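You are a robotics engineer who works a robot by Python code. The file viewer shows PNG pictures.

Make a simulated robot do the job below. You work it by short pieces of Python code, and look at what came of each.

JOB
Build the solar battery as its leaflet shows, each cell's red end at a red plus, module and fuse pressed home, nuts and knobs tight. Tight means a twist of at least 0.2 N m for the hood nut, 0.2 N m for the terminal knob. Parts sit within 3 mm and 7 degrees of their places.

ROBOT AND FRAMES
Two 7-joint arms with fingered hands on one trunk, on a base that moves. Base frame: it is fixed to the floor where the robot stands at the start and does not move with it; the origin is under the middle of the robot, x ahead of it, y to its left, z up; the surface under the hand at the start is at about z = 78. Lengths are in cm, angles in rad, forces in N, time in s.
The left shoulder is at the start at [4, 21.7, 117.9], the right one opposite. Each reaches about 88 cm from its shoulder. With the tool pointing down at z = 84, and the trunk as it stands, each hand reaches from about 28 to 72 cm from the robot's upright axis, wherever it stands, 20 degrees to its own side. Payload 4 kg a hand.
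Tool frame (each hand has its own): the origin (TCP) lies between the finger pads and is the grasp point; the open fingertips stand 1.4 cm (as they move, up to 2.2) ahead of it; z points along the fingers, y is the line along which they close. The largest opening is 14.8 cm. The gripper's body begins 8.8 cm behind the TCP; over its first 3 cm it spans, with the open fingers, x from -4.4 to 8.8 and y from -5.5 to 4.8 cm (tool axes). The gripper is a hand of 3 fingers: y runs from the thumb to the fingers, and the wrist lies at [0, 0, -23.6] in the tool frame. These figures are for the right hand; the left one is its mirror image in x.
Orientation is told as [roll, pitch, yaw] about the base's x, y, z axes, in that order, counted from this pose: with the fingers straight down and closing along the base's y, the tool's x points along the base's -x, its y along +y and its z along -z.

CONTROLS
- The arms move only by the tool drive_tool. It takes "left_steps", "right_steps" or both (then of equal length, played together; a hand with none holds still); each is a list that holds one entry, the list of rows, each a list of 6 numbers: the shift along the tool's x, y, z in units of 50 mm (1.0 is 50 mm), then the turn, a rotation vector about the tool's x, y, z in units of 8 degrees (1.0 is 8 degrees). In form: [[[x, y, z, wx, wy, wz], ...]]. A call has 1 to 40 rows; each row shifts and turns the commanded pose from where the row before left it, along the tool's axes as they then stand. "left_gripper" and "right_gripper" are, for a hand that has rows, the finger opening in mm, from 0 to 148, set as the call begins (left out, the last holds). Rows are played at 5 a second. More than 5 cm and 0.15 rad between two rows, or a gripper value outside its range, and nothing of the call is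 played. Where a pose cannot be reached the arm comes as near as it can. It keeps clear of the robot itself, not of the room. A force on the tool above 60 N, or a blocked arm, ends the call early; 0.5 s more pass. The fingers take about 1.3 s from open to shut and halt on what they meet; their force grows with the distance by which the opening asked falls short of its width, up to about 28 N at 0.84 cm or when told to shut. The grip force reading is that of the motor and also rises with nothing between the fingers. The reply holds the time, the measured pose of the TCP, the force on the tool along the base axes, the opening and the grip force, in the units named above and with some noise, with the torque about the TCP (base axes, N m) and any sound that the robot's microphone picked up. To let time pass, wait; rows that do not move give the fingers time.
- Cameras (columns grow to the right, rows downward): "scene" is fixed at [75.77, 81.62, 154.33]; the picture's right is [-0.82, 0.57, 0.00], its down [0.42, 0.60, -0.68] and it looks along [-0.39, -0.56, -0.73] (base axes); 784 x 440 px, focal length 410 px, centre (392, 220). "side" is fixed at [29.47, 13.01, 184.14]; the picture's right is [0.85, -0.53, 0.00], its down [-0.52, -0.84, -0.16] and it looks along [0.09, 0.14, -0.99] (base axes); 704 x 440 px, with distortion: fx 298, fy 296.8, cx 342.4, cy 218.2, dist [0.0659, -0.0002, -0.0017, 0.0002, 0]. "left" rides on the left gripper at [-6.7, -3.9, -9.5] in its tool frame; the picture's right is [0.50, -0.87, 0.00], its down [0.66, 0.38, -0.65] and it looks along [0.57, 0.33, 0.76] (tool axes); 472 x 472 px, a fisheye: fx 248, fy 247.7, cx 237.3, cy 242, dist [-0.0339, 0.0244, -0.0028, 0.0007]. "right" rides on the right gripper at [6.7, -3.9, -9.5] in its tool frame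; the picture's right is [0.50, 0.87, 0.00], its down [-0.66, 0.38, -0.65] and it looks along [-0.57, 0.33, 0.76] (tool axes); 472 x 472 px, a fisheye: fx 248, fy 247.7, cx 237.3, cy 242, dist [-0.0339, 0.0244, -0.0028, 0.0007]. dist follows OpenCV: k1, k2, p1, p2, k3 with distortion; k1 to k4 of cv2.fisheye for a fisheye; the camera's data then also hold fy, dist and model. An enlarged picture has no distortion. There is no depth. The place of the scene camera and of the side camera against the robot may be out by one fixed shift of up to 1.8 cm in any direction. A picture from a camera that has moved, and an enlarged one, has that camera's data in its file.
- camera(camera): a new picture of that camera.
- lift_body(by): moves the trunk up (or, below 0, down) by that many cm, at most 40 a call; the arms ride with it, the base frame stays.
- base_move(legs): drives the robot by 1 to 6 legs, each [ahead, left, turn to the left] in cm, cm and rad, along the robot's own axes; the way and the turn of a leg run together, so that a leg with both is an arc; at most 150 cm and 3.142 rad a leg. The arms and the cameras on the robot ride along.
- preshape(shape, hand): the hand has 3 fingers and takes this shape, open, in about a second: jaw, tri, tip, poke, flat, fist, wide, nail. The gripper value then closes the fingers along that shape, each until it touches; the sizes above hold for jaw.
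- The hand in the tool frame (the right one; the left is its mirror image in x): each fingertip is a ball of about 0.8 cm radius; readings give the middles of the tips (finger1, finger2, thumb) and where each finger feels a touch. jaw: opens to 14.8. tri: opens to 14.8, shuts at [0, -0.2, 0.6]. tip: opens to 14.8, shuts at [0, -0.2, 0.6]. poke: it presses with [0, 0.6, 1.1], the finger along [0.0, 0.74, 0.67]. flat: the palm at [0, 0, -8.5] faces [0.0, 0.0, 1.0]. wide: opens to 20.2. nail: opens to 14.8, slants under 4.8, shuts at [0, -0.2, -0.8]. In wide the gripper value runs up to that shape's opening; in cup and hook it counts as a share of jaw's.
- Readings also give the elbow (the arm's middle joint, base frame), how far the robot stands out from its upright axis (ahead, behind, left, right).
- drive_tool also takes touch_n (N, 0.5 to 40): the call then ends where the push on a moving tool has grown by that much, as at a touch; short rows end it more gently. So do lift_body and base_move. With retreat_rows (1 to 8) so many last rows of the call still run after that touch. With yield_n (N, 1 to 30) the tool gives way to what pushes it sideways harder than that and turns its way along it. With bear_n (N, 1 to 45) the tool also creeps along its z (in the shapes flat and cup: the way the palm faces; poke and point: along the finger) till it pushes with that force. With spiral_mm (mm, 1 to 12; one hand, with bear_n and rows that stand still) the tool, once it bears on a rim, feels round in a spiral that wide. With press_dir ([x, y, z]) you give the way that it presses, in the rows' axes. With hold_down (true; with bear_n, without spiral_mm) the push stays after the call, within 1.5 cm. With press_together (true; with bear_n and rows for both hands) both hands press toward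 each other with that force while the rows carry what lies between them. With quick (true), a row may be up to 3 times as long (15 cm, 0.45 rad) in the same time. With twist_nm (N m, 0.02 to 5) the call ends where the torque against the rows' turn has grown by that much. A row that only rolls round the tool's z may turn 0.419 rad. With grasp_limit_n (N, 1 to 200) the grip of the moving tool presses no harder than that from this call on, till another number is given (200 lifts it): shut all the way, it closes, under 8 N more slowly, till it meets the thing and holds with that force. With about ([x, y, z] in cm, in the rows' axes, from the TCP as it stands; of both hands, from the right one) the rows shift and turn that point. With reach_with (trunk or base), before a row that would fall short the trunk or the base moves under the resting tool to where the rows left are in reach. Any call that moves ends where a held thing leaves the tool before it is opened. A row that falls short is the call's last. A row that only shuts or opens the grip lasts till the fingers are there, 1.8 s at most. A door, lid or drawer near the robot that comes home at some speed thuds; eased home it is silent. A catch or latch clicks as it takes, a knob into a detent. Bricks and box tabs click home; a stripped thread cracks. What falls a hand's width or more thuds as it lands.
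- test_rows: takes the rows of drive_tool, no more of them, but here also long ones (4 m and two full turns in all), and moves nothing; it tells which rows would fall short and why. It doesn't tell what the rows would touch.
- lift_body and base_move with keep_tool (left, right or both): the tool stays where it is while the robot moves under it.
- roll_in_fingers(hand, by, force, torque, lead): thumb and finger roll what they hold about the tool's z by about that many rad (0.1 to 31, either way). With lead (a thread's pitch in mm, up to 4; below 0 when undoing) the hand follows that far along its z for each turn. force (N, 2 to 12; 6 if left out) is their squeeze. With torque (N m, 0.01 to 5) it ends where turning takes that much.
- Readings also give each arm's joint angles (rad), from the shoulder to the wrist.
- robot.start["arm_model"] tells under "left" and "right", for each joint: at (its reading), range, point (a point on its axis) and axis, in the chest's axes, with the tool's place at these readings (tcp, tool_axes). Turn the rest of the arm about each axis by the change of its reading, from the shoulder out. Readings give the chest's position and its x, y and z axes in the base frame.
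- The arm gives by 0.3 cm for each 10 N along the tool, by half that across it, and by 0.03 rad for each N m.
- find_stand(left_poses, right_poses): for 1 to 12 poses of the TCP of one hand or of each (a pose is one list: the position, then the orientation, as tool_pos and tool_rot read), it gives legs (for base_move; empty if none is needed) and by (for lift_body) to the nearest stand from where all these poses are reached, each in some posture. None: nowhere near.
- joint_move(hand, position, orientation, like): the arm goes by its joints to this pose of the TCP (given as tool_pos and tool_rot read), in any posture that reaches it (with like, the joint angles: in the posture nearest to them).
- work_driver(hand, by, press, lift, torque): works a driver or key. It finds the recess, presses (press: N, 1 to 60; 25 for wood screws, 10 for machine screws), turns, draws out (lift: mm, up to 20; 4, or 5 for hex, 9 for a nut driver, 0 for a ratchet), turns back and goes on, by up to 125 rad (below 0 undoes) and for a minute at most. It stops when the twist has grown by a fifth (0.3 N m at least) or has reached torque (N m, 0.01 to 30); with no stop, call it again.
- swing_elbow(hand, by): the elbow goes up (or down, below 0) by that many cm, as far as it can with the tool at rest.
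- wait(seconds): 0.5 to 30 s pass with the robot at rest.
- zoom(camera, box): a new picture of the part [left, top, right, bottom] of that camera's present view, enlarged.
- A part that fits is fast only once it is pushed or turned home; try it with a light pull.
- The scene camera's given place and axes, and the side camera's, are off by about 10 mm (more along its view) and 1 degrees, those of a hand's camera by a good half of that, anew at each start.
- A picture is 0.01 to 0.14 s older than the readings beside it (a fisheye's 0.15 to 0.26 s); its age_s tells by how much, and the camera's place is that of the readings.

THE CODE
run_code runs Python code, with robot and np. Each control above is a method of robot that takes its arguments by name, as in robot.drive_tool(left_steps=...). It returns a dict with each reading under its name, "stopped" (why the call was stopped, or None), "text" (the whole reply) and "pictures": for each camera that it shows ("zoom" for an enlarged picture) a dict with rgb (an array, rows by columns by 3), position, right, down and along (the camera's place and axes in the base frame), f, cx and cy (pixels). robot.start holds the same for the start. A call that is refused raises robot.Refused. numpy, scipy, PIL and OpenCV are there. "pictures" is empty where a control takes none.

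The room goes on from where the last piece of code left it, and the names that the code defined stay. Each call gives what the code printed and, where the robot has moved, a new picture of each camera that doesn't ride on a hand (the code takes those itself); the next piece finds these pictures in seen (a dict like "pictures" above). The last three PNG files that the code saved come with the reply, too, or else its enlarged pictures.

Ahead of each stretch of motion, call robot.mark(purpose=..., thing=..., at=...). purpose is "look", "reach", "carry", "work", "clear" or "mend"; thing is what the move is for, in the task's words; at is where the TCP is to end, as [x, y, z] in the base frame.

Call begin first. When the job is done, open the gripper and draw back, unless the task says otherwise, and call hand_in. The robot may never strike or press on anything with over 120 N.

Request:
begin()

```text
The code runs in /workdir/runs/start0.
time_s: 0.0
left_tool_pos: [34.69, 49.41, 102.27]
left_tool_rot: [-0.001, 0.002, -0.001]
left_force: [0.0, 0.2, -0.2]
left_wrist_torque: [-0.02, 0.02, -0.03]
left_opening: 14.78
left_finger_force: 0.1
left_shape: jaw
left_fingertips: [[-7.06, 4.04, 0.5], [7.06, 4.07, 0.6], [-0.04, -8.18, 0.6]]
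left_joint angles: [-0.056, 2.016, -0.094, 1.946, -1.642, 1.517, -1.703]
left_elbow: [7.99, 54.85, 133.43]
right_tool_pos: [38.23, 1.77, 113.05]
right_tool_rot: [0.001, 0.001, 0.001]
right_force: [0.1, 0.8, -1.1]
right_wrist_torque: [0.02, -0.03, -0.01]
right_opening: 14.8
right_finger_force: 0.1
right_shape: jaw
right_fingertips: [[7.15, 4.03, 0.6], [-7.12, 4.03, 0.56], [-0.07, -8.23, 0.62]]
right_joint angles: [1.89, 0.185, -1.328, 1.801, -1.983, 2.224, 2.473]
right_elbow: [38.61, -25.43, 130.08]
trunk travel left (down, up): [-35.0, 15.6]
robot x, y, heading: [0.27, -0.14, -0.006]
stands out: [46.5, 27.6, 62.5, 31.2]
chest position: [0.43, 0.22, 117.84]
chest axes: [[1.0, 0.0, -0.0036], [0.0, 1.0, -0.002], [0.0036, 0.002, 1.0]]
at 0 s; pictures: scene, side
```

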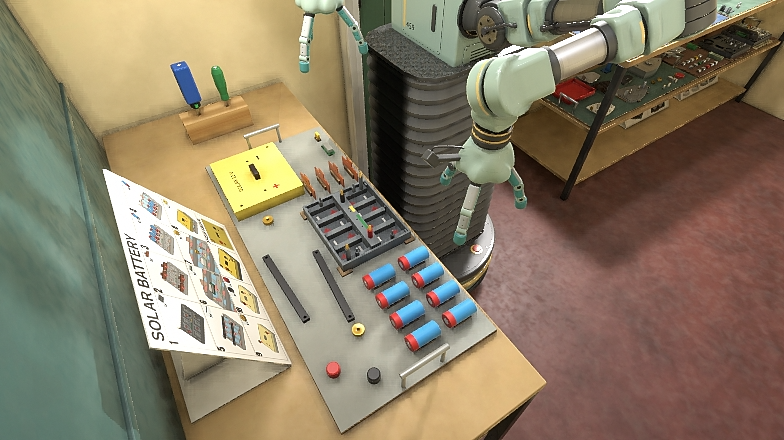

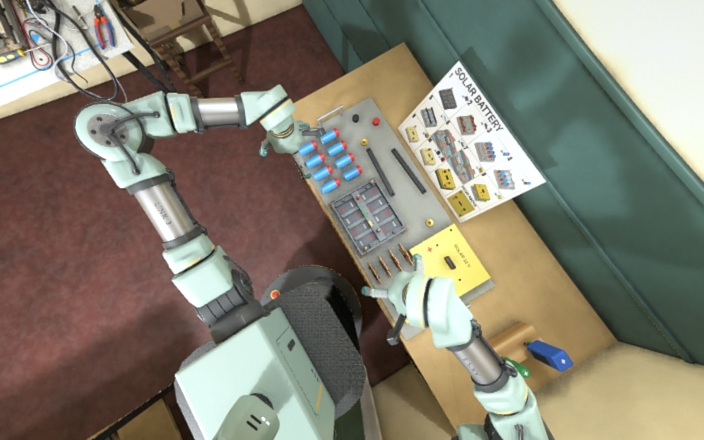

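```python
from PIL import Image
import cv2, os, json
print(robot.start.keys())
for k,v in robot.start.items():
    if k not in('pictures','text'): print(k, v)
def save(p,name):
    Image.fromarray(p['rgb'].astype(np.uint8)).save(name)
z1=robot.zoom(camera='scene',box=[90,160,300,370])
print(z1.keys()); 
print({k:(v.shape if k=='rgb' else v) for k,v in z1['pictures']['zoom'].items()})
z2=robot.zoom(camera='side',box=[390,55,555,225])
```

```text
dict_keys(['stopped', 'text', 'time_s', 'left_tool_pos', 'left_tool_rot', 'left_force', 'left_wrist_torque', 'left_opening', 'left_finger_force', 'left_shape', 'left_fingertips', 'left_joint angles', 'left_elbow', 'right_tool_pos', 'right_tool_rot', 'right_force', 'right_wrist_torque', 'right_opening', 'right_finger_force', 'right_shape', 'right_fingertips', 'right_joint angles', 'right_elbow', 'trunk travel left (down, up)', 'robot x, y, heading', 'stands out', 'chest position', 'chest axes', 'pictures', 'arm_model'])
stopped None
time_s 0.0
left_tool_pos [34.69, 49.41, 102.27]
left_tool_rot [-0.001, 0.002, -0.001]
left_force [0.0, 0.2, -0.2]
left_wrist_torque [-0.02, 0.02, -0.03]
left_opening 14.78
left_finger_force 0.1
left_shape jaw
left_fingertips [[-7.06, 4.04, 0.5], [7.06, 4.07, 0.6], [-0.04, -8.18, 0.6]]
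left_joint angles [-0.056, 2.016, -0.094, 1.946, -1.642, 1.517, -1.703]
left_elbow [7.99, 54.85, 133.43]
right_tool_pos [38.23, 1.77, 113.05]
right_tool_rot [0.001, 0.001, 0.001]
right_force [0.1, 0.8, -1.1]
right_wrist_torque [0.02, -0.03, -0.01]
right_opening 14.8
right_finger_force 0.1
right_shape jaw
right_fingertips [[7.15, 4.03, 0.6], [-7.12, 4.03, 0.56], [-0.07, -8.23, 0.62]]
right_joint angles [1.89, 0.185, -1.328, 1.801, -1.983, 2.224, 2.473]
right_elbow [38.61, -25.43, 130.08]
trunk travel left (down, up) [-35.0, 15.6]
robot x, y, heading [0.27, -0.14, -0.006]
stands out [46.5, 27.6, 62.5, 31.2]
chest position [0.43, 0.22, 117.84]
chest axes [[1.0, 0.0, -0.0036], [0.0, 1.0, -0.002], [0.0036, 0.002, 1.0]]
arm_model {'left': {'at': [-0.05585, 2.01638, -0.09495, 1.94552, -1.64201, 1.51652, -1.70274], 'range': [[-1.15192, 2.96706], [-0.40143, 2.56563], [-2.56563, 2.56563], [0.03491, 2.51327], [-2.86234, 2.86234], [-2.86234, 2.86234], [-3.00197, 3.00197]], 'point': [[3.58, 14.4, 0.12], [3.58, 21.41, 0.14], [3.83, 31.29, 4.88], [7.38, 54.46, 15.51], [16.64, 54.44, 14.03], [33.88, 48.93, 8.62], [33.92, 48.94, 3.12]], 'axis': [[0.0, -1.0, -0.002], [0.9986, 0.0001, -0.0523], [-0.0226, -0.9015, -0.4323], [-0.1416, 0.4309, -0.8912], [-0.9127, 0.2917, 0.2861], [-0.1168, 0.857, 0.502], [-0.0061, -0.0029, 1.0]], 'slides': [False, False, False, False, False, False, False], 'tcp': [34.03, 48.99, -14.94], 'tool_axes': [[-1.0, 0.0002, -0.0061], [0.0002, 1.0, 0.0029], [0.0061, 0.0029, -1.0]]}, 'right': {'at': [1.88984, 0.18553, -1.32767, 1.80066, -1.98182, 2.2239, 2.47348], 'range': [[-1.15192, 2.96706], [-0.40143, 2.56563], [-2.56563, 2.56563], [0.03491, 2.51327], [-2.86234, 2.86234], [-2.86234, 2.86234], [-3.00197, 3.00197]], 'point': [[3.58, -14.88, 0.06], [3.58, -21.9, 0.05],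 [13.79, -23.93, 3.46], [37.91, -25.79, 12.28], [39.62, -17.06, 15.24], [37.33, 1.28, 19.18], [37.36, 1.3, 13.68]], 'axis': [[0.0, -1.0, -0.002], [0.317, 0.0019, -0.9484], [0.9321, -0.1851, 0.3112], [-0.3498, -0.2384, 0.906], [-0.1213, 0.9705, 0.2085], [-0.677, 0.5385, -0.5016], [0.0051, 0.0037, -1.0]], 'slides': [False, False, False, False, False, False, False], 'tcp': [37.45, 1.36, -4.39], 'tool_axes': [[-1.0, 0.0003, -0.0051], [0.0003, 1.0, 0.0037], [0.0051, 0.0037, -1.0]]}}
dict_keys(['stopped', 'text', '2.10 times; it has an f, cx and cy of its own', 'pictures'])
{'position': array([ 75.77,  81.62, 154.33]), 'right': array([-0.8187,  0.5742,  0.    ]), 'down': array([ 0.4207,  0.5998, -0.6806]), 'along': array([-0.3908, -0.5572, -0.7326]), 'f': 858.9, 'cx': 804.8, 'cy': 125.7, 'age_s': 0.094, 'rgb': (440, 784, 3)}
at 0 s; pictures: 002_zoom.png, 003_zoom.png
```

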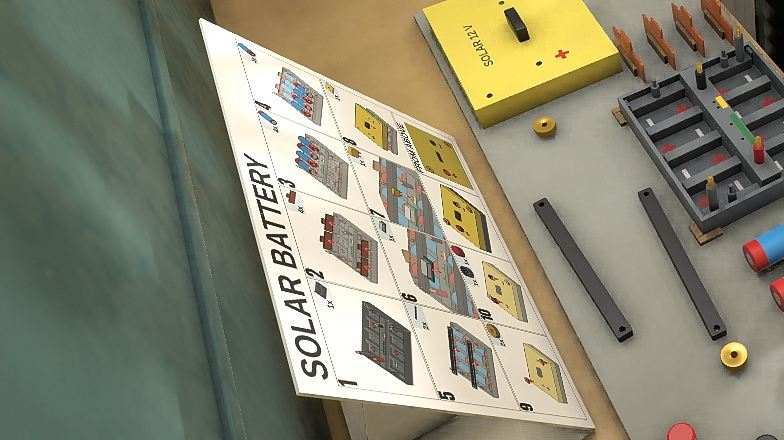

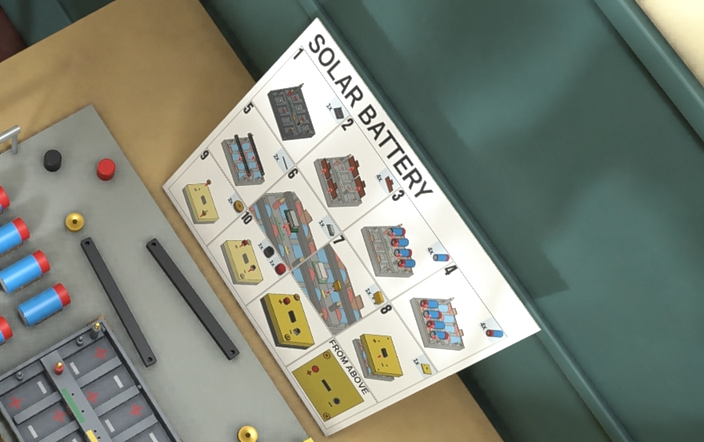

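```python
def Z(cam,box):
    return robot.zoom(camera=cam,box=list(box))['pictures']['zoom']
def ray(p,u,v):
    u=np.asarray(u,float);v=np.asarray(v,float)
    if p.get('model') and 'dist' in p:
        K=np.array([[p['f'],0,p['cx']],[0,p.get('fy',p['f']),p['cy']],[0,0,1.]])
        pts=np.array([[[u,v]]],float)
        if 'fish' in p['model']:
            x,y=cv2.fisheye.undistortPoints(pts,K,np.array(p['dist'],float))[0,0]
        else:
            x,y=cv2.undistortPoints(pts,K,np.array(p['dist'],float))[0,0]
    else:
        x=(u-p['cx'])/p['f']; y=(v-p['cy'])/p.get('fy',p['f'])
    d=x*np.array(p['right'])+y*np.array(p['down'])+np.array(p['along'])
    return np.array(p['position'],float),d/np.linalg.norm(d)
def onz(p,u,v,z):
    o,d=ray(p,u,v); return o+d*(z-o[2])/d[2]
def proj(p,P):
    P=np.asarray(P,float); sh=P.shape
    d=P.reshape(-1,3)-np.array(p['position'])
    c=np.stack([d@np.array(p['right']),d@np.array(p['down']),d@np.array(p['along'])],1)
    if p.get('model') and 'dist' in p:
        D=np.array(p['dist'],float)
        if 'fish' in p['model']:
            r=np.hypot(c[:,0],c[:,1]); th=np.arctan2(r,c[:,2])
            td=th*(1+D[0]*th**2+D[1]*th**4+D[2]*th**6+D[3]*th**8)
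            x=c[:,0]/np.maximum(r,1e-9)*td;y=c[:,1]/np.maximum(r,1e-9)*td
        else:
            x=c[:,0]/c[:,2];y=c[:,1]/c[:,2];r2=x*x+y*y
            k=1+D[0]*r2+D[1]*r2**2+D[4]*r2**3
            x,y=x*k+2*D[2]*x*y+D[3]*(r2+2*x*x), y*k+D[2]*(r2+2*y*y)+2*D[3]*x*y
    else:
        x=c[:,0]/c[:,2];y=c[:,1]/c[:,2]
    return np.stack([x*p['f']+p['cx'],y*p.get('fy',p['f'])+p['cy']],1).reshape(sh[:-1]+(2,))
def tri(*obs):
    A=np.zeros((3,3));b=np.zeros(3);R=[]
    for p,u,v in obs:
        o,d=ray(p,u,v);M=np.eye(3)-np.outer(d,d);A+=M;b+=M@o;R.append((o,M))
    X=np.linalg.solve(A,b)
    return X,[round(float(np.linalg.norm(M@(X-o))),2) for o,M in R]
S0=robot.start['pictures']
for k,p in S0.items(): print(k,{a:(b.shape if a=='rgb' else b) for a,b in p.items()})
za=z1['pictures']['zoom']; zb=z2['pictures']['zoom']
print({a:(b.shape if a=='rgb' else b) for a,b in zb.items()})
# leaflet corners
cs={'TL':((297,394),(318,18)),'TR':((200,18),(541,329)),'BL':((595,430),(163,187))}
LC={}
for k,(a,b) in cs.items():
    LC[k],e=tri((za,*a),(zb,*b)); print(k,LC[k],e)
def leafview(cam,s0,s1,t0,t1,W=1000):
    o=LC['TL'];ex=LC['TR']-o;ey=LC['BL']-o
    p0=S0[cam]
    c=np.array([o+s*ex+t*ey for s in(s0,s1) for t in(t0,t1)])
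    uv=proj(p0,c); box=[uv[:,0].min()-3,uv[:,1].min()-3,uv[:,0].max()+3,uv[:,1].max()+3]
    p=Z(cam,[int(x) for x in box])
    H=int(W*np.linalg.norm(ey)*(t1-t0)/(np.linalg.norm(ex)*(s1-s0)))
    s,t=np.meshgrid(np.linspace(s0,s1,W),np.linspace(t0,t1,H))
    uv=proj(p,o+s[...,None]*ex+t[...,None]*ey).astype(np.float32)
    return cv2.remap(p['rgb'].astype(np.uint8),uv[...,0],uv[...,1],cv2.INTER_CUBIC)
def mosaic(cam,ss,ts,W):
    return np.vstack([np.hstack([leafview(cam,a,b,c,d,W) for a,b in zip(ss[:-1],ss[1:])]) for c,d in zip(ts[:-1],ts[1:])])
M=mosaic('side',np.linspace(0,1,5),[0.1,0.4,0.7,1.0],500)
Image.fromarray(M).save('leaf.png'); print(M.shape)
```

```text
scene {'position': array([ 75.77,  81.62, 154.33]), 'right': array([-0.8187,  0.5742,  0.    ]), 'down': array([ 0.4207,  0.5998, -0.6806]), 'along': array([-0.3908, -0.5572, -0.7326]), 'f': 409.9, 'cx': 392.0, 'cy': 220.0, 'age_s': 0.094, 'rgb': (440, 784, 3)}
right {'position': array([ 31.64,  -2.04, 122.77]), 'right': array([-0.5006,  0.8657,  0.001 ]), 'down': array([0.6567, 0.379 , 0.6521]), 'along': array([ 0.5641,  0.3271, -0.7582]), 'f': 248.0, 'cx': 237.3, 'cy': 242.0, 'fy': 247.7, 'dist': array([-0.0339,  0.0244, -0.0028,  0.0007]), 'model': 'fisheye', 'age_s': 0.166, 'rgb': (472, 472, 3)}
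left {'position': array([ 41.51,  45.44, 111.77]), 'right': array([-0.5003, -0.8658,  0.002 ]), 'down': array([-0.6545,  0.3797,  0.6537]), 'along': array([-0.5668,  0.3258, -0.7567]), 'f': 248.0, 'cx': 237.3, 'cy': 242.0, 'fy': 247.7, 'dist': array([-0.0339,  0.0244, -0.0028,  0.0007]), 'model': 'fisheye', 'age_s': 0.229, 'rgb': (472, 472, 3)}
side {'position': array([ 29.47,  13.01, 184.14]), 'right': array([ 0.8474, -0.531 ,  0.    ]), 'down': array([-0.5238, -0.8359, -0.1639]), 'along': array([ 0.087 ,  0.1389, -0.9865]), 'f': 298.0, 'cx': 342.4, 'cy': 218.2, 'fy': 296.8, 'dist': array([ 0.0659, -0.0002, -0.0017,  0.0002,  0.    ]), 'model': 'radial', 'age_s': 0.095, 'rgb': (440, 704, 3)}
{'position': array([ 29.47,  13.01, 184.14]), 'right': array([ 0.8474, -0.531 ,  0.    ]), 'down': array([-0.5238, -0.8359, -0.1639]), 'along': array([ 0.087 ,  0.1389, -0.9865]), 'f': 788.4, 'cx': 17.8, 'cy': 423.4, 'age_s': 0.095, 'rgb': (442, 704, 3)}
TL [ 87.7641349   44.89323769 105.88085265] [0.52, 0.52]
TR [ 86.11295011   4.07275257 106.3346313 ] [0.55, 0.55]
BL [72.95114641 45.11920497 81.4777079 ] [0.37, 0.37]
(1257, 2000, 3)
at 0 s; pictures: leaf.png
```

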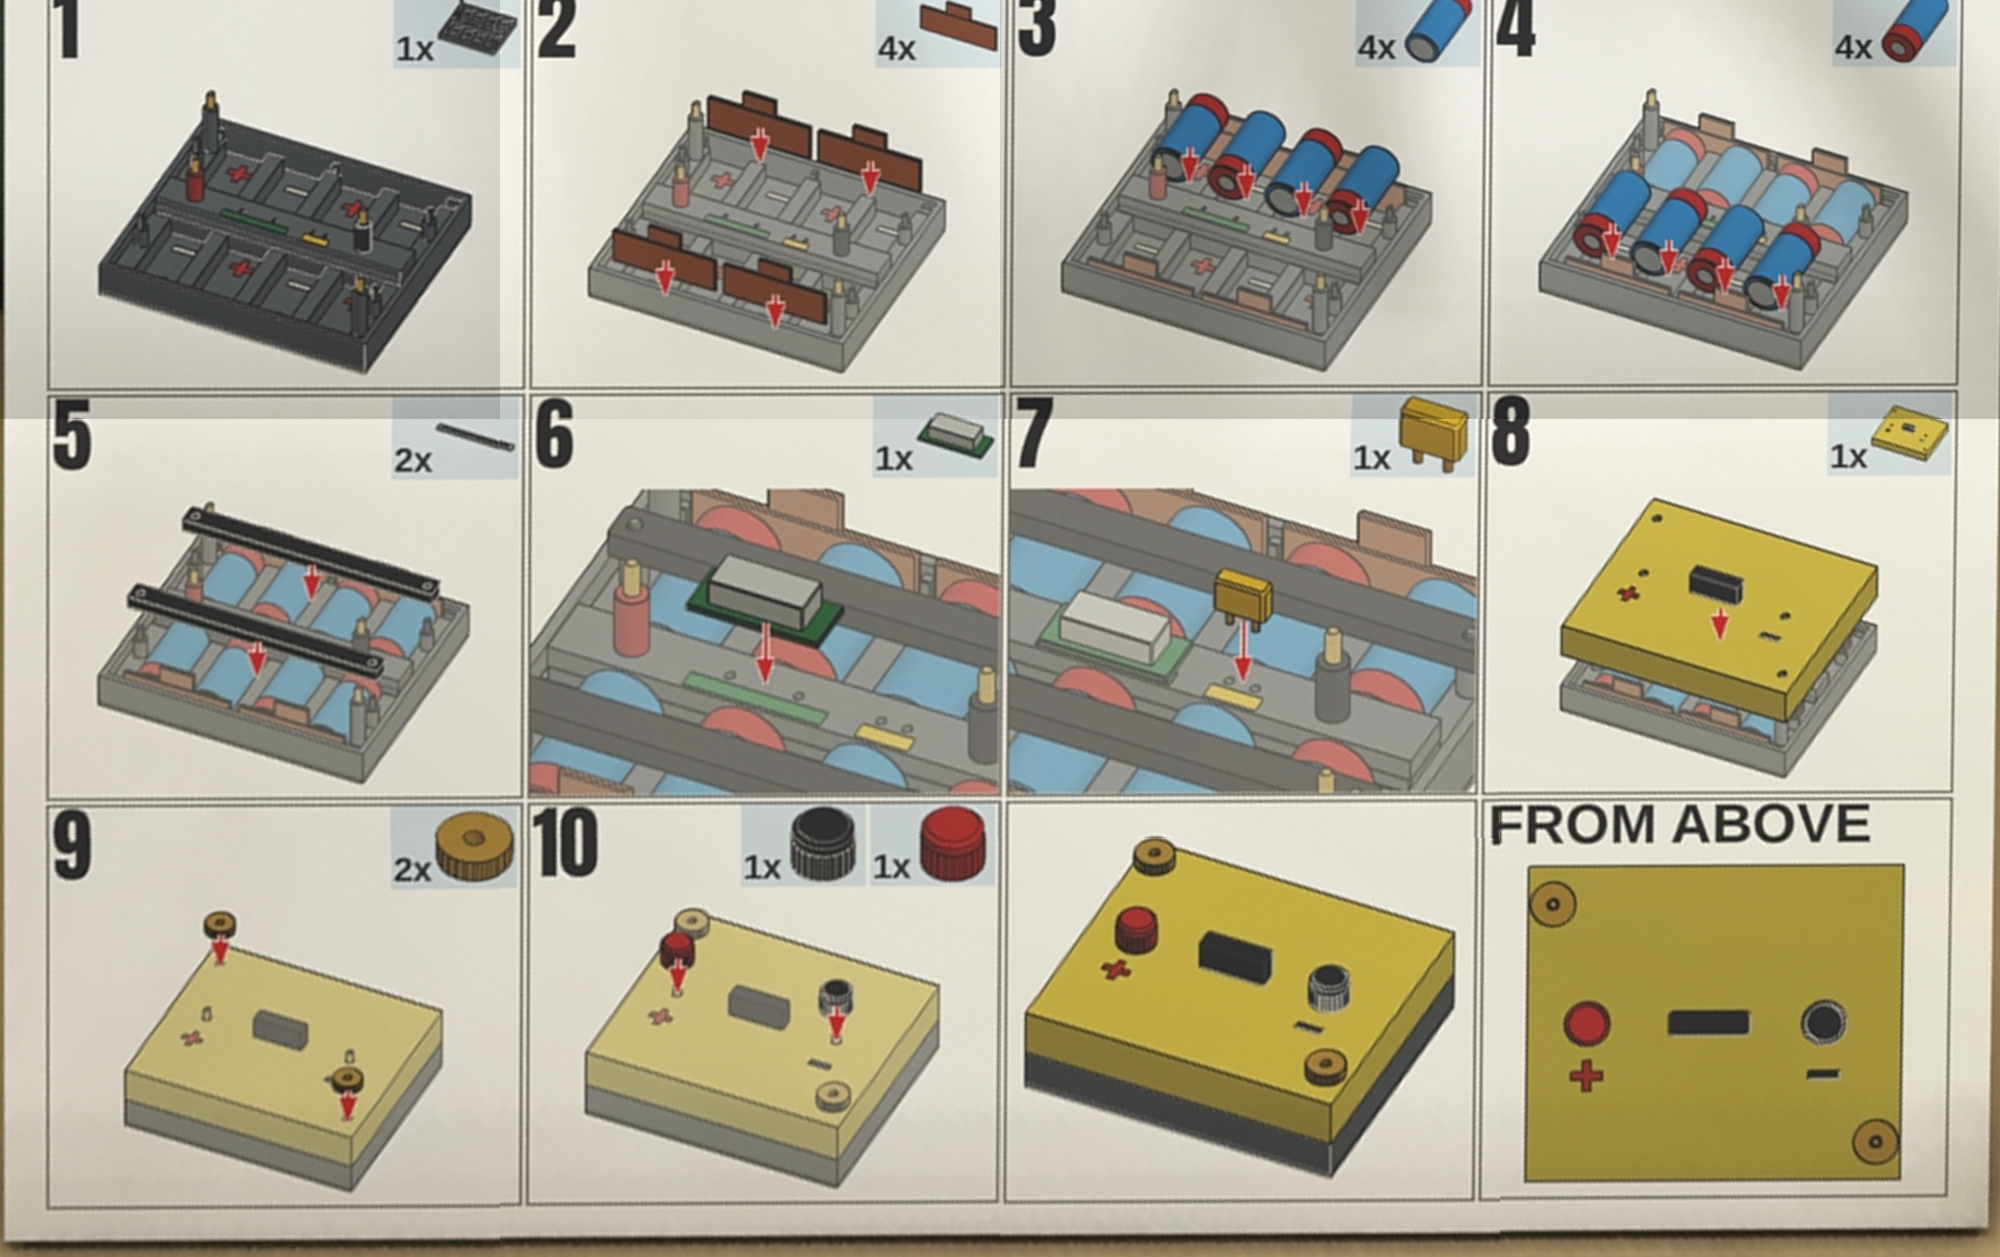

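```python
a1=Z('side',[322,172,412,262]); save(a1,'a1.png')
a2=Z('scene',[295,170,425,280]); save(a2,'a2.png')
a3=Z('scene',[285,120,385,205]); save(a3,'a3.png')
```

```text
at 0 s; pictures: a1.png, a2.png, a3.png
```

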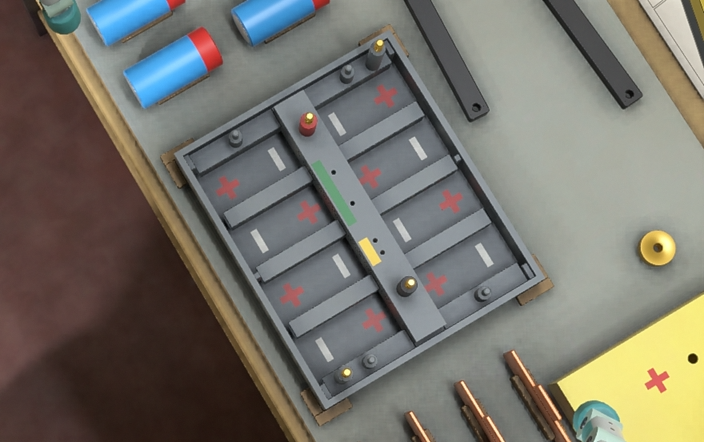

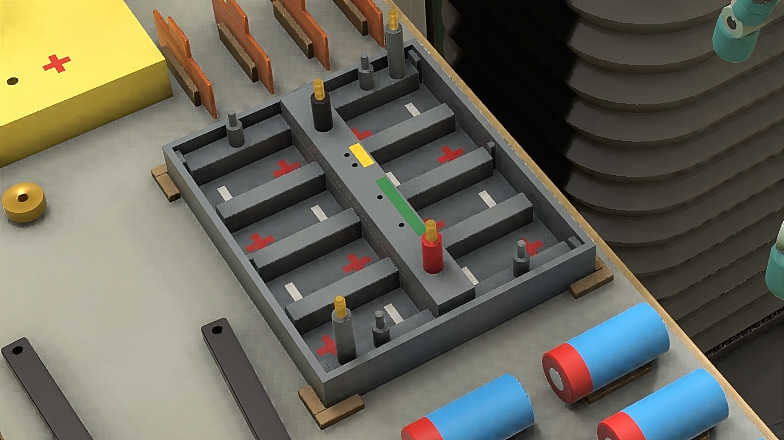

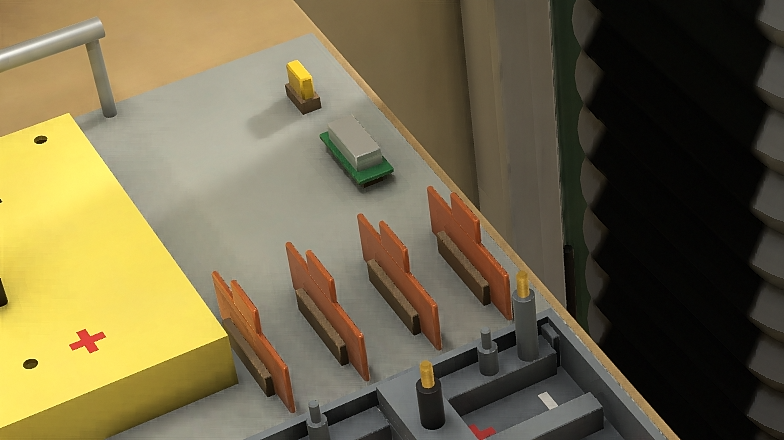

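```python
r0=robot.camera(camera='right')['pictures']['right']; l0=robot.camera(camera='left')['pictures']['left']
Image.fromarray(np.hstack([r0['rgb'],l0['rgb']]).astype(np.uint8)).resize((1888,944),Image.LANCZOS).save('h.png')
a4=Z('side',[355,235,455,345]); save(a4,'a4.png')
a5=Z('side',[295,100,410,205]); save(a5,'a5.png')
```

```text
at 0 s; pictures: h.png, a4.png, a5.png
```

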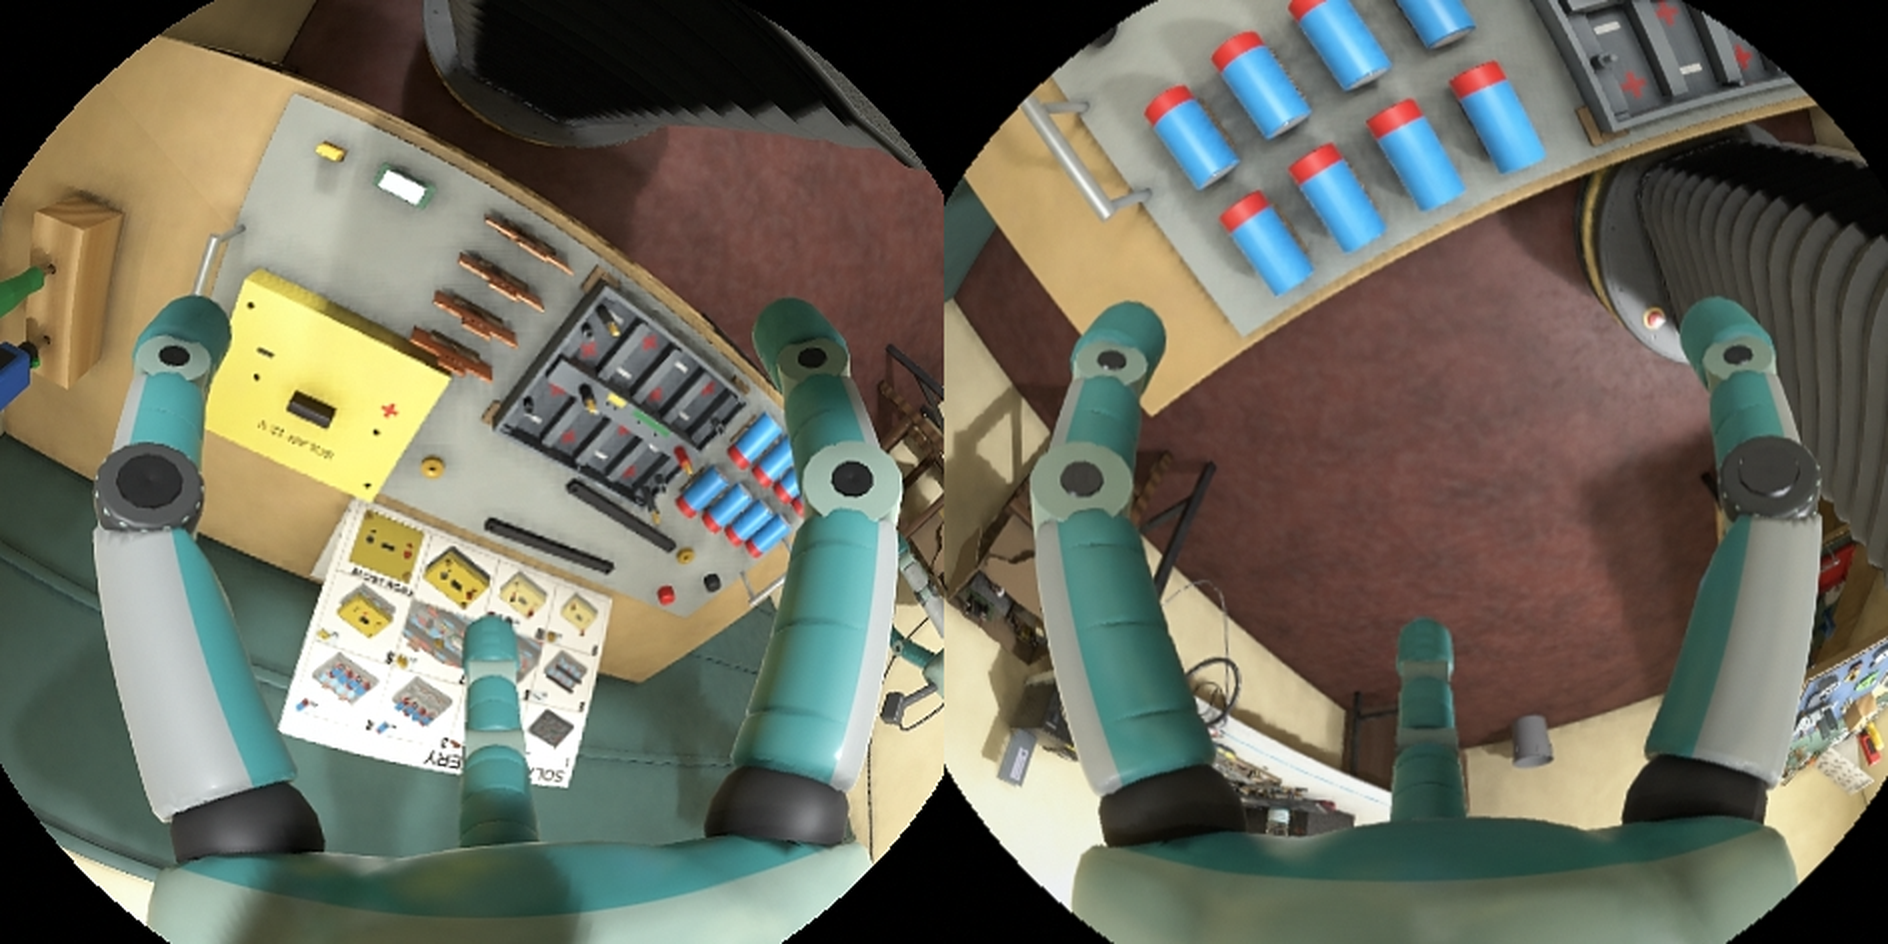

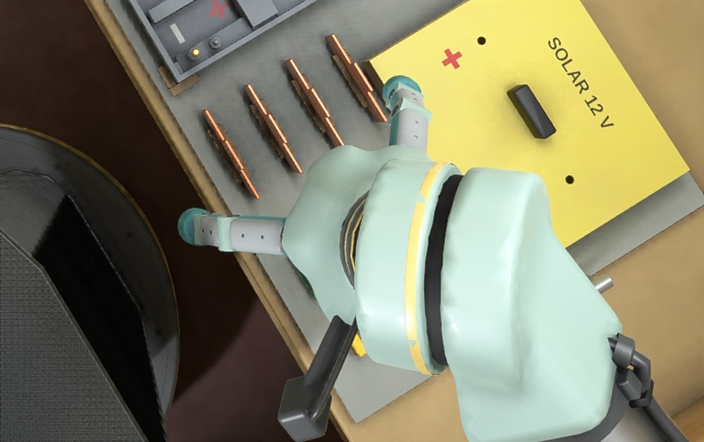

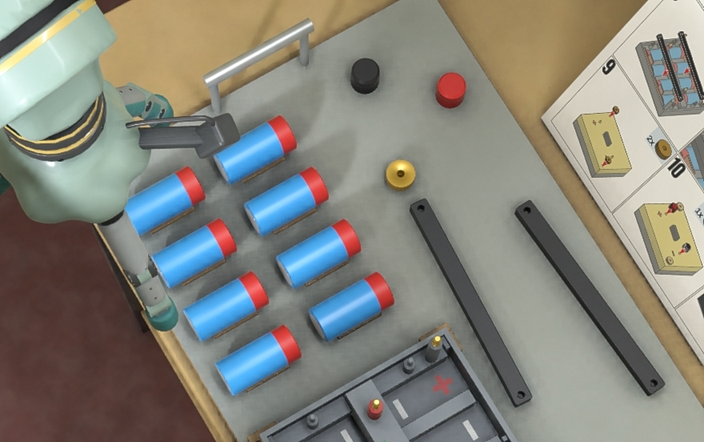

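```python
np.set_printoptions(precision=3,suppress=True,linewidth=160)
for i in range(4):
    r=robot.camera(camera='right'); p=r['pictures']['right']; print(p['position'],p['along'],p['right'],list(r.keys()))
print(r['text'])
r=robot.zoom(camera='right',box=[240,130,380,270]); p=r['pictures']['zoom']; print(r['text']); print({a:(b.shape if a=='rgb' else b) for a,b in p.items()}); save(p,'b1.png'); b1=p
r=robot.zoom(camera='right',box=[200,100,300,200]); p=r['pictures']['zoom']; print({a:(b.shape if a=='rgb' else b) for a,b in p.items()}); save(p,'b2.png'); b2=p
r=robot.zoom(camera='right',box=[150,50,230,130]); p=r['pictures']['zoom']; print({a:(b.shape if a=='rgb' else b) for a,b in p.items()}); save(p,'b3.png'); b3=p
import time
```

```text
[ 31.64  -2.04 122.77] [ 0.564  0.327 -0.758] [-0.501  0.866  0.001] ['stopped', 'text', 'taken', 'pictures']
[ 31.64  -2.04 122.77] [ 0.564  0.327 -0.758] [-0.501  0.866  0.001] ['stopped', 'text', 'taken', 'pictures']
[ 31.64  -2.04 122.77] [ 0.564  0.327 -0.758] [-0.501  0.866  0.001] ['stopped', 'text', 'taken', 'pictures']
[ 31.64  -2.04 122.77] [ 0.564  0.327 -0.758] [-0.501  0.866  0.001] ['stopped', 'text', 'taken', 'pictures']
taken
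2.69 times; it has an f, cx and cy of its own
{'position': array([ 31.64,  -2.04, 122.77]), 'right': array([-0.501,  0.866,  0.001]), 'down': array([0.657, 0.379, 0.652]), 'along': array([ 0.564,  0.327, -0.758]), 'f': 667.1, 'cx': -7.6, 'cy': 381.0, 'age_s': 0.166, 'rgb': (472, 472, 3)}
{'position': array([ 31.64,  -2.04, 122.77]), 'right': array([-0.501,  0.866,  0.001]), 'down': array([0.657, 0.379, 0.652]), 'along': array([ 0.564,  0.327, -0.758]), 'f': 944.9, 'cx': 177.6, 'cy': 633.8, 'age_s': 0.166, 'rgb': (472, 472, 3)}
{'position': array([ 31.64,  -2.04, 122.77]), 'right': array([-0.501,  0.866,  0.001]), 'down': array([0.657, 0.379, 0.652]), 'along': array([ 0.564,  0.327, -0.758]), 'f': 823.3, 'cx': 447.5, 'cy': 874.7, 'age_s': 0.166, 'rgb': (472, 472, 3)}
at 0 s; pictures: b1.png, b2.png, b3.png
```

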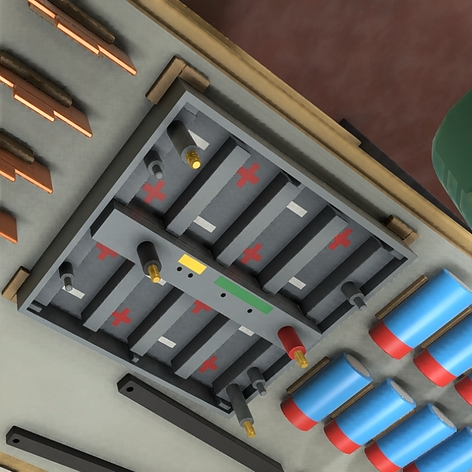

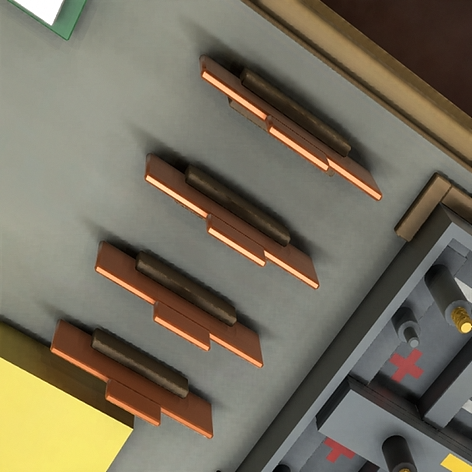

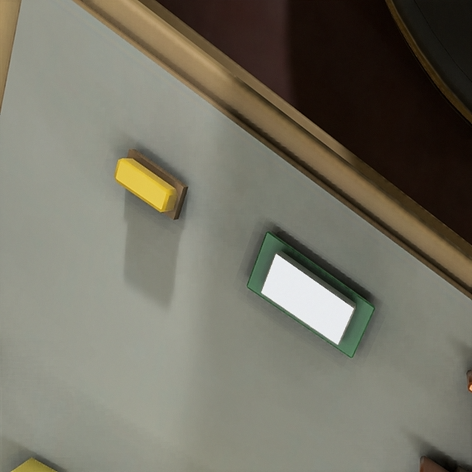

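```python
from scipy.spatial.transform import Rotation as Rot
from scipy.optimize import least_squares
from PIL import ImageDraw
def tag(p,cam,tool=None):
    p=dict(p); p['cam']=cam; p['rgb']=np.asarray(p['rgb']).astype(np.uint8); return p
def Z(cam,box):
    return tag(robot.zoom(camera=cam,box=[float(b) for b in box])['pictures']['zoom'],cam)
def CAM(cam): return tag(robot.camera(camera=cam)['pictures'][cam],cam)
a1=tag(a1,'side');a2=tag(a2,'scene');a3=tag(a3,'scene');a4=tag(a4,'side');a5=tag(a5,'side')
b1=tag(b1,'right');b2=tag(b2,'right');b3=tag(b3,'right')
F={'NL':((175,153),(596,245),(417,255)),'FL':((387,31),(323,375),(231,413)),'FR':((546,277),(162,146),(17,308)),'NR':((324,407),(416,40),(187,89)),
'H1':((333,172),(401,225),(250,310)),'H2':((352,203),(380,197),(224,294)),'H3':((375,240),(354,165),(190,275)),'H4':((382,252),(346,155),(179,269)),
'red':((310,117),(431,223),(303,364)),'blk':((411,286),(319,82),(156,279)),'sFL':((380,45),(339,299),(252,435)),'sNR':((347,373),(392,12),(196,164)),
'pNL':((228,188),(532,246),(342,240)),'p':((292,296),(451,154),(248,176))}
for k,(a,b,c) in F.items():
    print(k,tri((a1,*a),(a2,*b)),tri((a1,*a),(a2,*b),(b1,*c)))
```

```text
NL (array([37.354, 33.737, 84.633]), [0.34, 0.34]) (array([37.171, 33.581, 84.172]), [0.5, 0.34, 0.28])
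FL (array([54.657, 33.11 , 85.045]), [0.23, 0.23]) (array([54.386, 32.948, 84.298]), [0.66, 0.21, 0.6])
FR (array([54.114, 12.82 , 85.096]), [0.47, 0.47]) (array([53.926, 12.649, 84.615]), [0.72, 0.33, 0.43])
NR (array([36.554, 13.451, 84.962]), [0.43, 0.43]) (array([36.472, 13.258, 84.667]), [0.47, 0.46, 0.18])
H1 (array([45.842, 26.635, 85.302]), [0.33, 0.33]) (array([45.685, 26.513, 84.942]), [0.49, 0.26, 0.28])
H2 (array([45.729, 24.122, 85.359]), [0.37, 0.37]) (array([45.573, 23.998, 85.012]), [0.52, 0.29, 0.28])
H3 (array([45.654, 21.115, 85.423]), [0.37, 0.37]) (array([45.515, 20.981, 85.091]), [0.5, 0.31, 0.25])
H4 (array([45.612, 20.158, 85.436]), [0.36, 0.36]) (array([45.487, 20.028, 85.128]), [0.48, 0.3, 0.23])
red (array([45.97 , 30.167, 88.751]), [0.35, 0.35]) (array([45.833, 30.069, 88.434]), [0.48, 0.29, 0.24])
blk (array([45.369, 17.049, 88.806]), [0.43, 0.43]) (array([45.301, 17.045, 88.744]), [0.5, 0.37, 0.13])
sFL (array([52.702, 31.852, 88.7  ]), [0.33, 0.33]) (array([52.55 , 31.826, 88.46 ]), [0.49, 0.2, 0.31])
sNR (array([38.703, 14.486, 89.074]), [0.42, 0.42]) (array([38.633, 14.388, 88.906]), [0.46, 0.4, 0.12])
pNL (array([39.305, 30.084, 82.425]), [0.44, 0.44]) (array([39.187, 29.962, 82.098]), [0.51, 0.42, 0.19])
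p (array([39.029, 21.14 , 82.478]), [0.41, 0.41]) (array([38.948, 21.024, 82.243]), [0.45, 0.4, 0.14])
at 0 s; pictures: none, as the robot has not moved
```

```python
CAL={c:np.zeros(6) for c in('scene','side','right','left')}
def cor(p,cal=None):
    c=(cal or CAL)[p['cam']]
    R=np.stack([p['right'],p['down'],p['along']],1).astype(float)
    U,_,Vt=np.linalg.svd(R);R=U@Vt
    q=dict(p);q['position']=np.array(p['position'])+R@c[:3]
    R=R@Rot.from_rotvec(c[3:]).as_matrix()
    q['right'],q['down'],q['along']=R.T
    return q
def PJ(p,P): return proj(cor(p),P)
def ONZ(p,u,v,z): return onz(cor(p),u,v,z)
def TRI(*obs): return tri(*[(cor(p),u,v) for p,u,v in obs])
def look(cam,P,half,full=None):
    """zoom of cam centred on 3D point P with about +-half cm"""
    p0=full or (tag(S0[cam],cam) if cam in('scene','side') else CAM(cam))
    q=cor(p0);uv=proj(q,P)
    d=np.linalg.norm(np.array(P)-q['position']);h=half/d*p0['f']
    H,W=p0['rgb'].shape[:2]; w=h*W/H
    return Z(cam,[max(0,uv[0]-w),max(0,uv[1]-h),min(W,uv[0]+w),min(H,uv[1]+h)])
def show(ps,name,scale=2,pts=None,lines=None,grid=False,cols=None,gamma=1.0):
    if isinstance(ps,dict): ps=[ps]
    ims=[]
    for p in ps:
        a=p['rgb']
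        if gamma!=1: a=(255*(a/255.)**gamma).astype(np.uint8)
        im=Image.fromarray(a).resize((int(a.shape[1]*scale),int(a.shape[0]*scale)),Image.BICUBIC);d=ImageDraw.Draw(im)
        if pts is not None:
            for u,v in PJ(p,np.array(pts).reshape(-1,3)):
                u=(u+.5)*scale-.5;v=(v+.5)*scale-.5
                d.line([u-4,v,u+4,v],fill=(0,255,0));d.line([u,v-4,u,v+4],fill=(0,255,0))
        if lines is not None:
            for L in lines:
                uv=(PJ(p,np.array(L))+.5)*scale-.5
                d.line([tuple(x) for x in uv],fill=(255,0,255))
        ims.append(np.array(im))
    cols=cols or len(ims)
    H=max(i.shape[0] for i in ims);W=max(i.shape[1] for i in ims)
    ims=[np.pad(i,((0,H-i.shape[0]),(0,W-i.shape[1]),(0,0))) for i in ims]
    while len(ims)%cols: ims.append(np.zeros_like(ims[0]))
    Image.fromarray(np.vstack([np.hstack(ims[i:i+cols]) for i in range(0,len(ims),cols)])).save(name)
c1=look('scene',[38.5,23,84],8.5); c2=look('scene',[52,23,84],8.5)
show(c1,'c1.png',2,gamma=.7);show(c2,'c2.png',2,gamma=.7)
c3=look('side',[45.5,23,84],12.5);show(c3,'c3.png',2,gamma=.7)
print(c1['f'],c2['f'],c3['f'])
```

```text
2558.3 2447.3 1795.6
at 0 s; pictures: c1.png, c2.png, c3.png
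```

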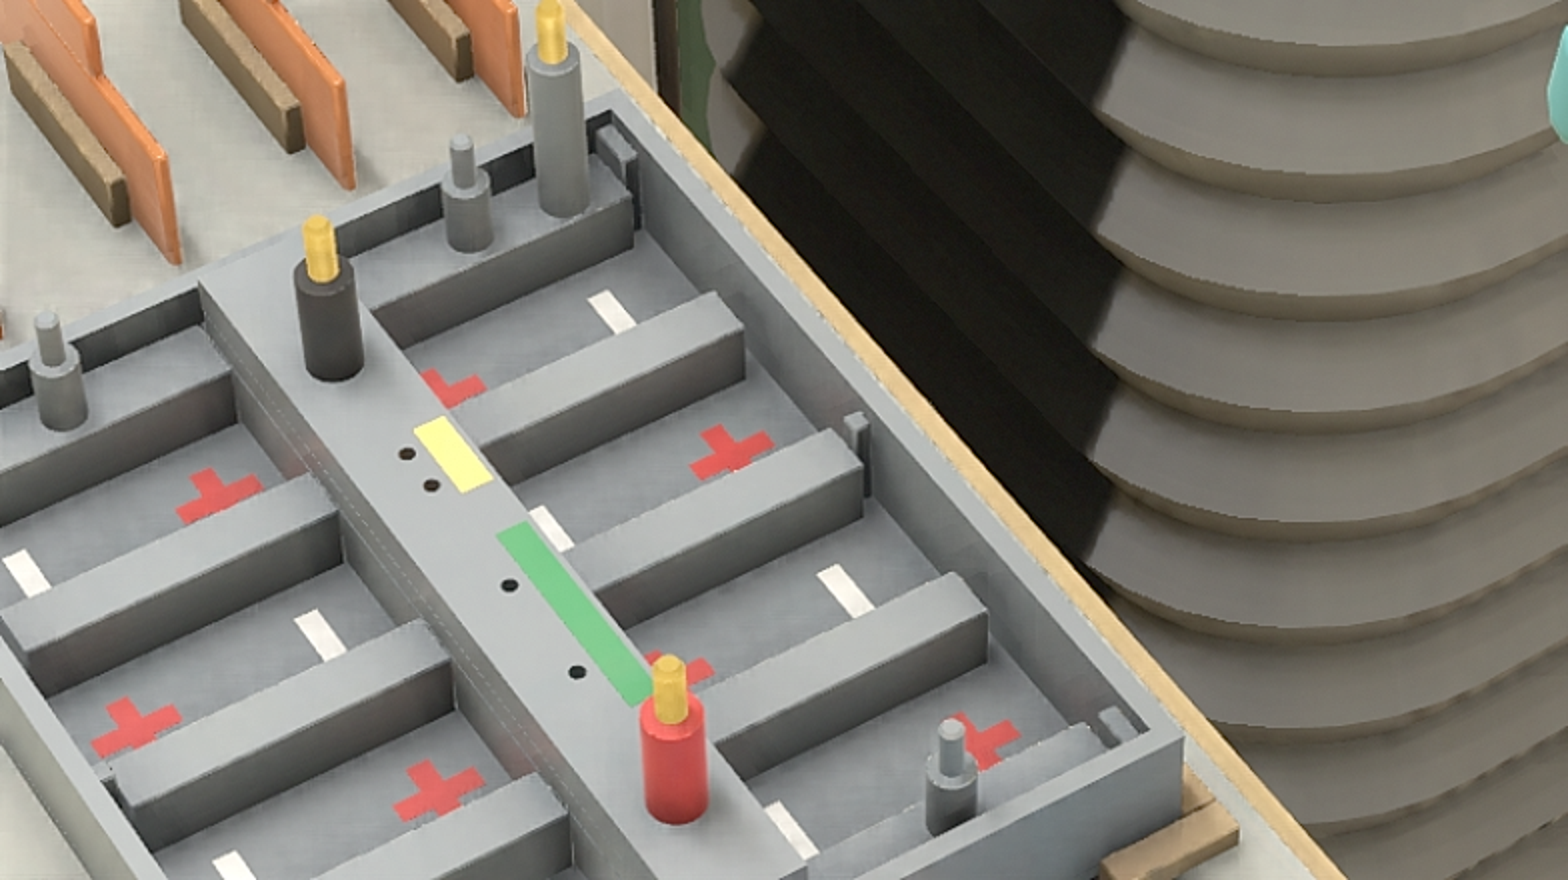

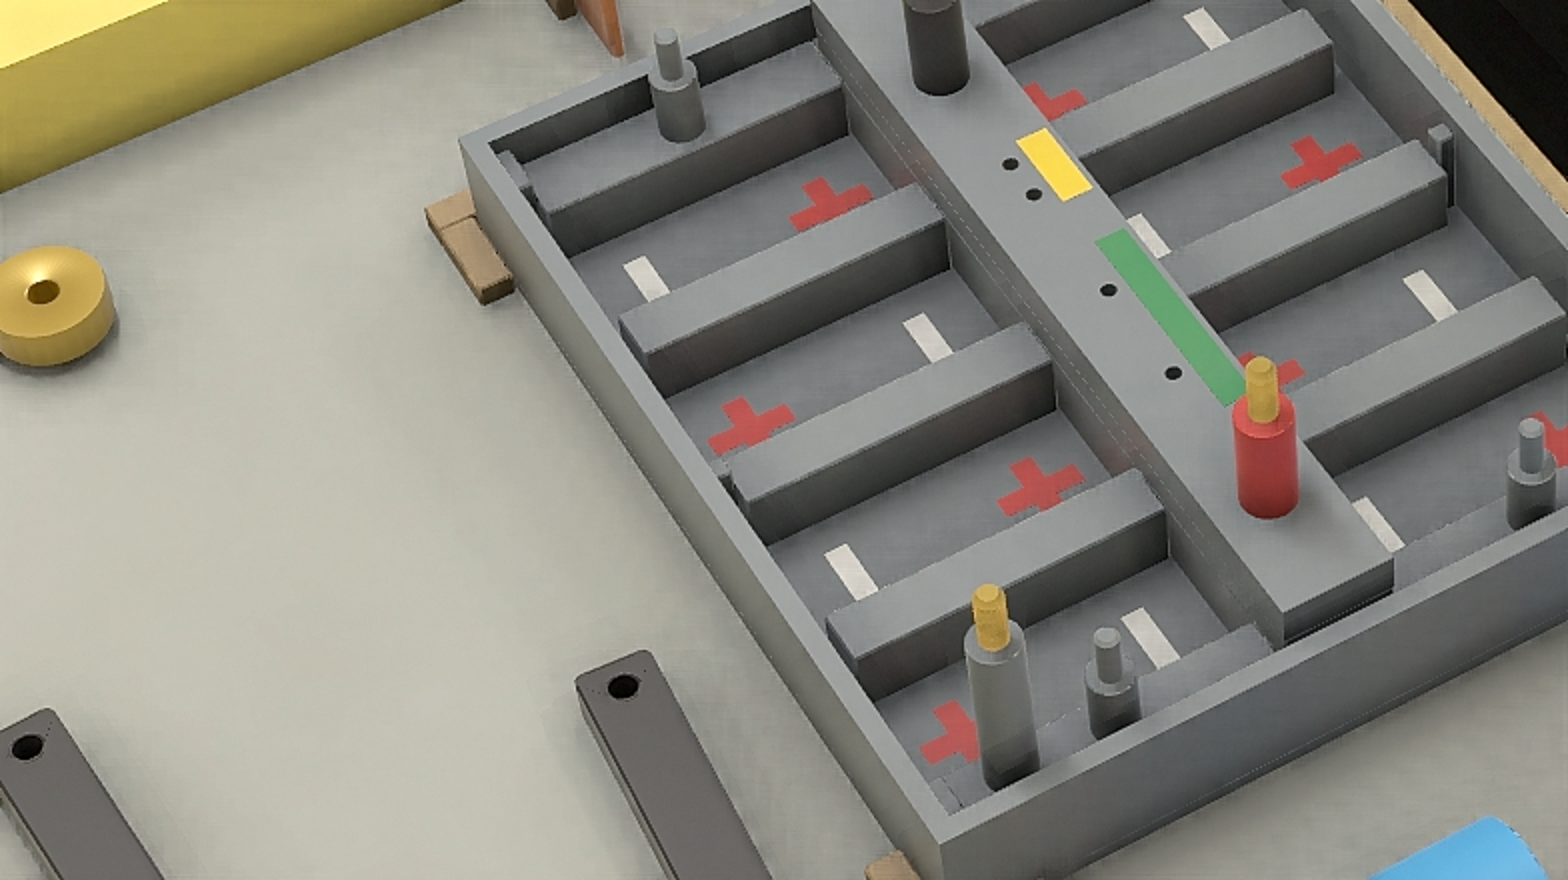

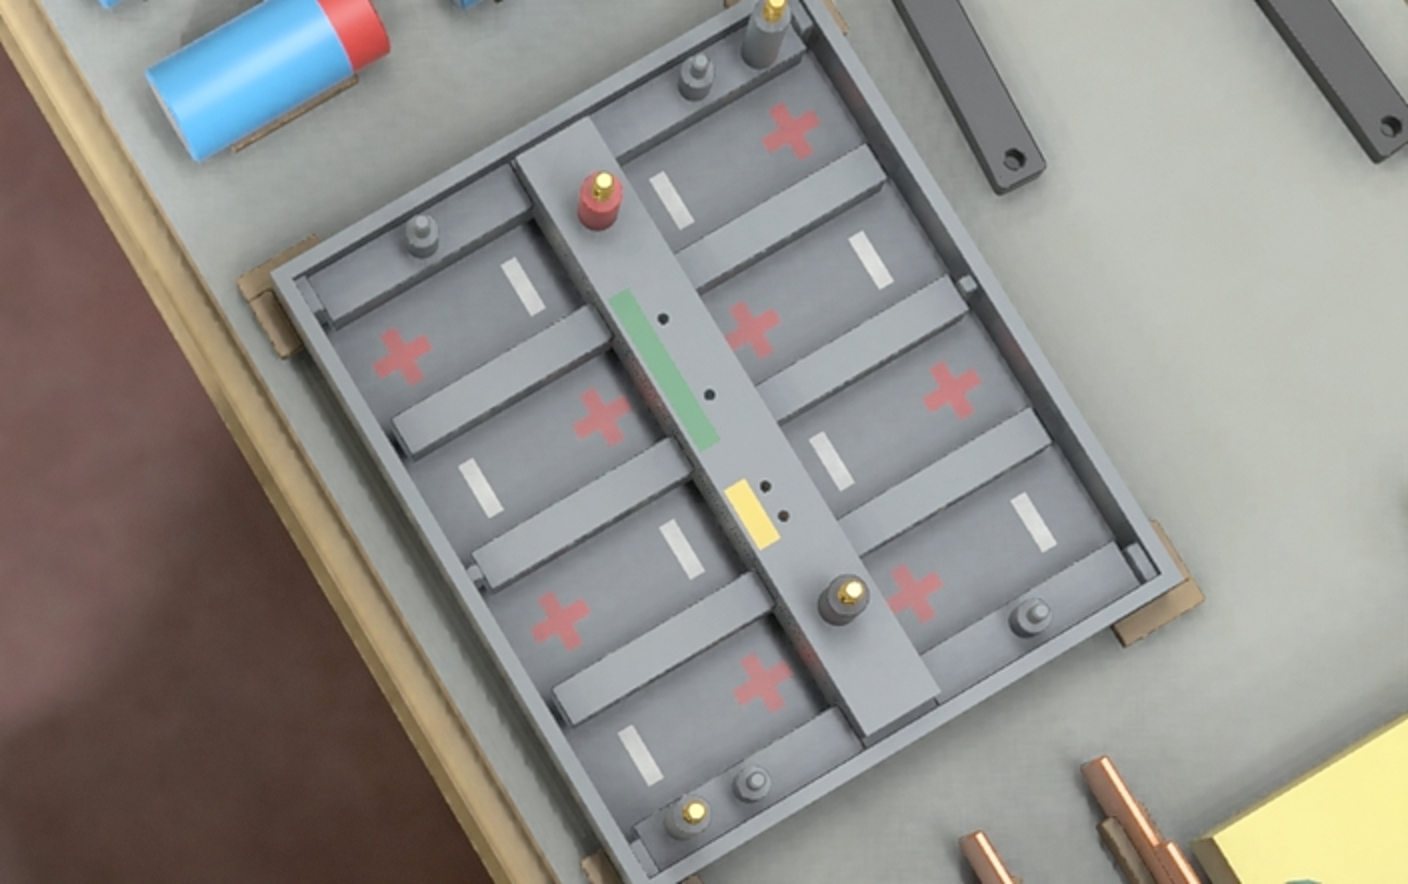

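```python
R0=CAM('right');L0=CAM('left')
d1=look('right',[41,18,84],7,R0);d2=look('right',[50,18,84],7,R0);d3=look('right',[41,28,84],6,R0);d4=look('right',[50,28,84],5,R0)
show([d1,d2,d3,d4],'c1.png',2,cols=2,gamma=.7)
e1=look('left',[41,30,84],7,L0);e2=look('left',[43,40,84],8,L0);e3=look('left',[43,50,84],8,L0);e4=look('left',[45,60,84],10,L0)
show([e1,e2,e3,e4],'c2.png',2,cols=2,gamma=.8)
print([p['f'] for p in(d1,d2,d3,d4,e1,e2,e3,e4)])
```

```text
[1228.2, 1484.5, 1462.5, 1760.8, 264.3, 438.0, 386.6, 240.3]
at 0 s; pictures: c1.png, c2.png
```

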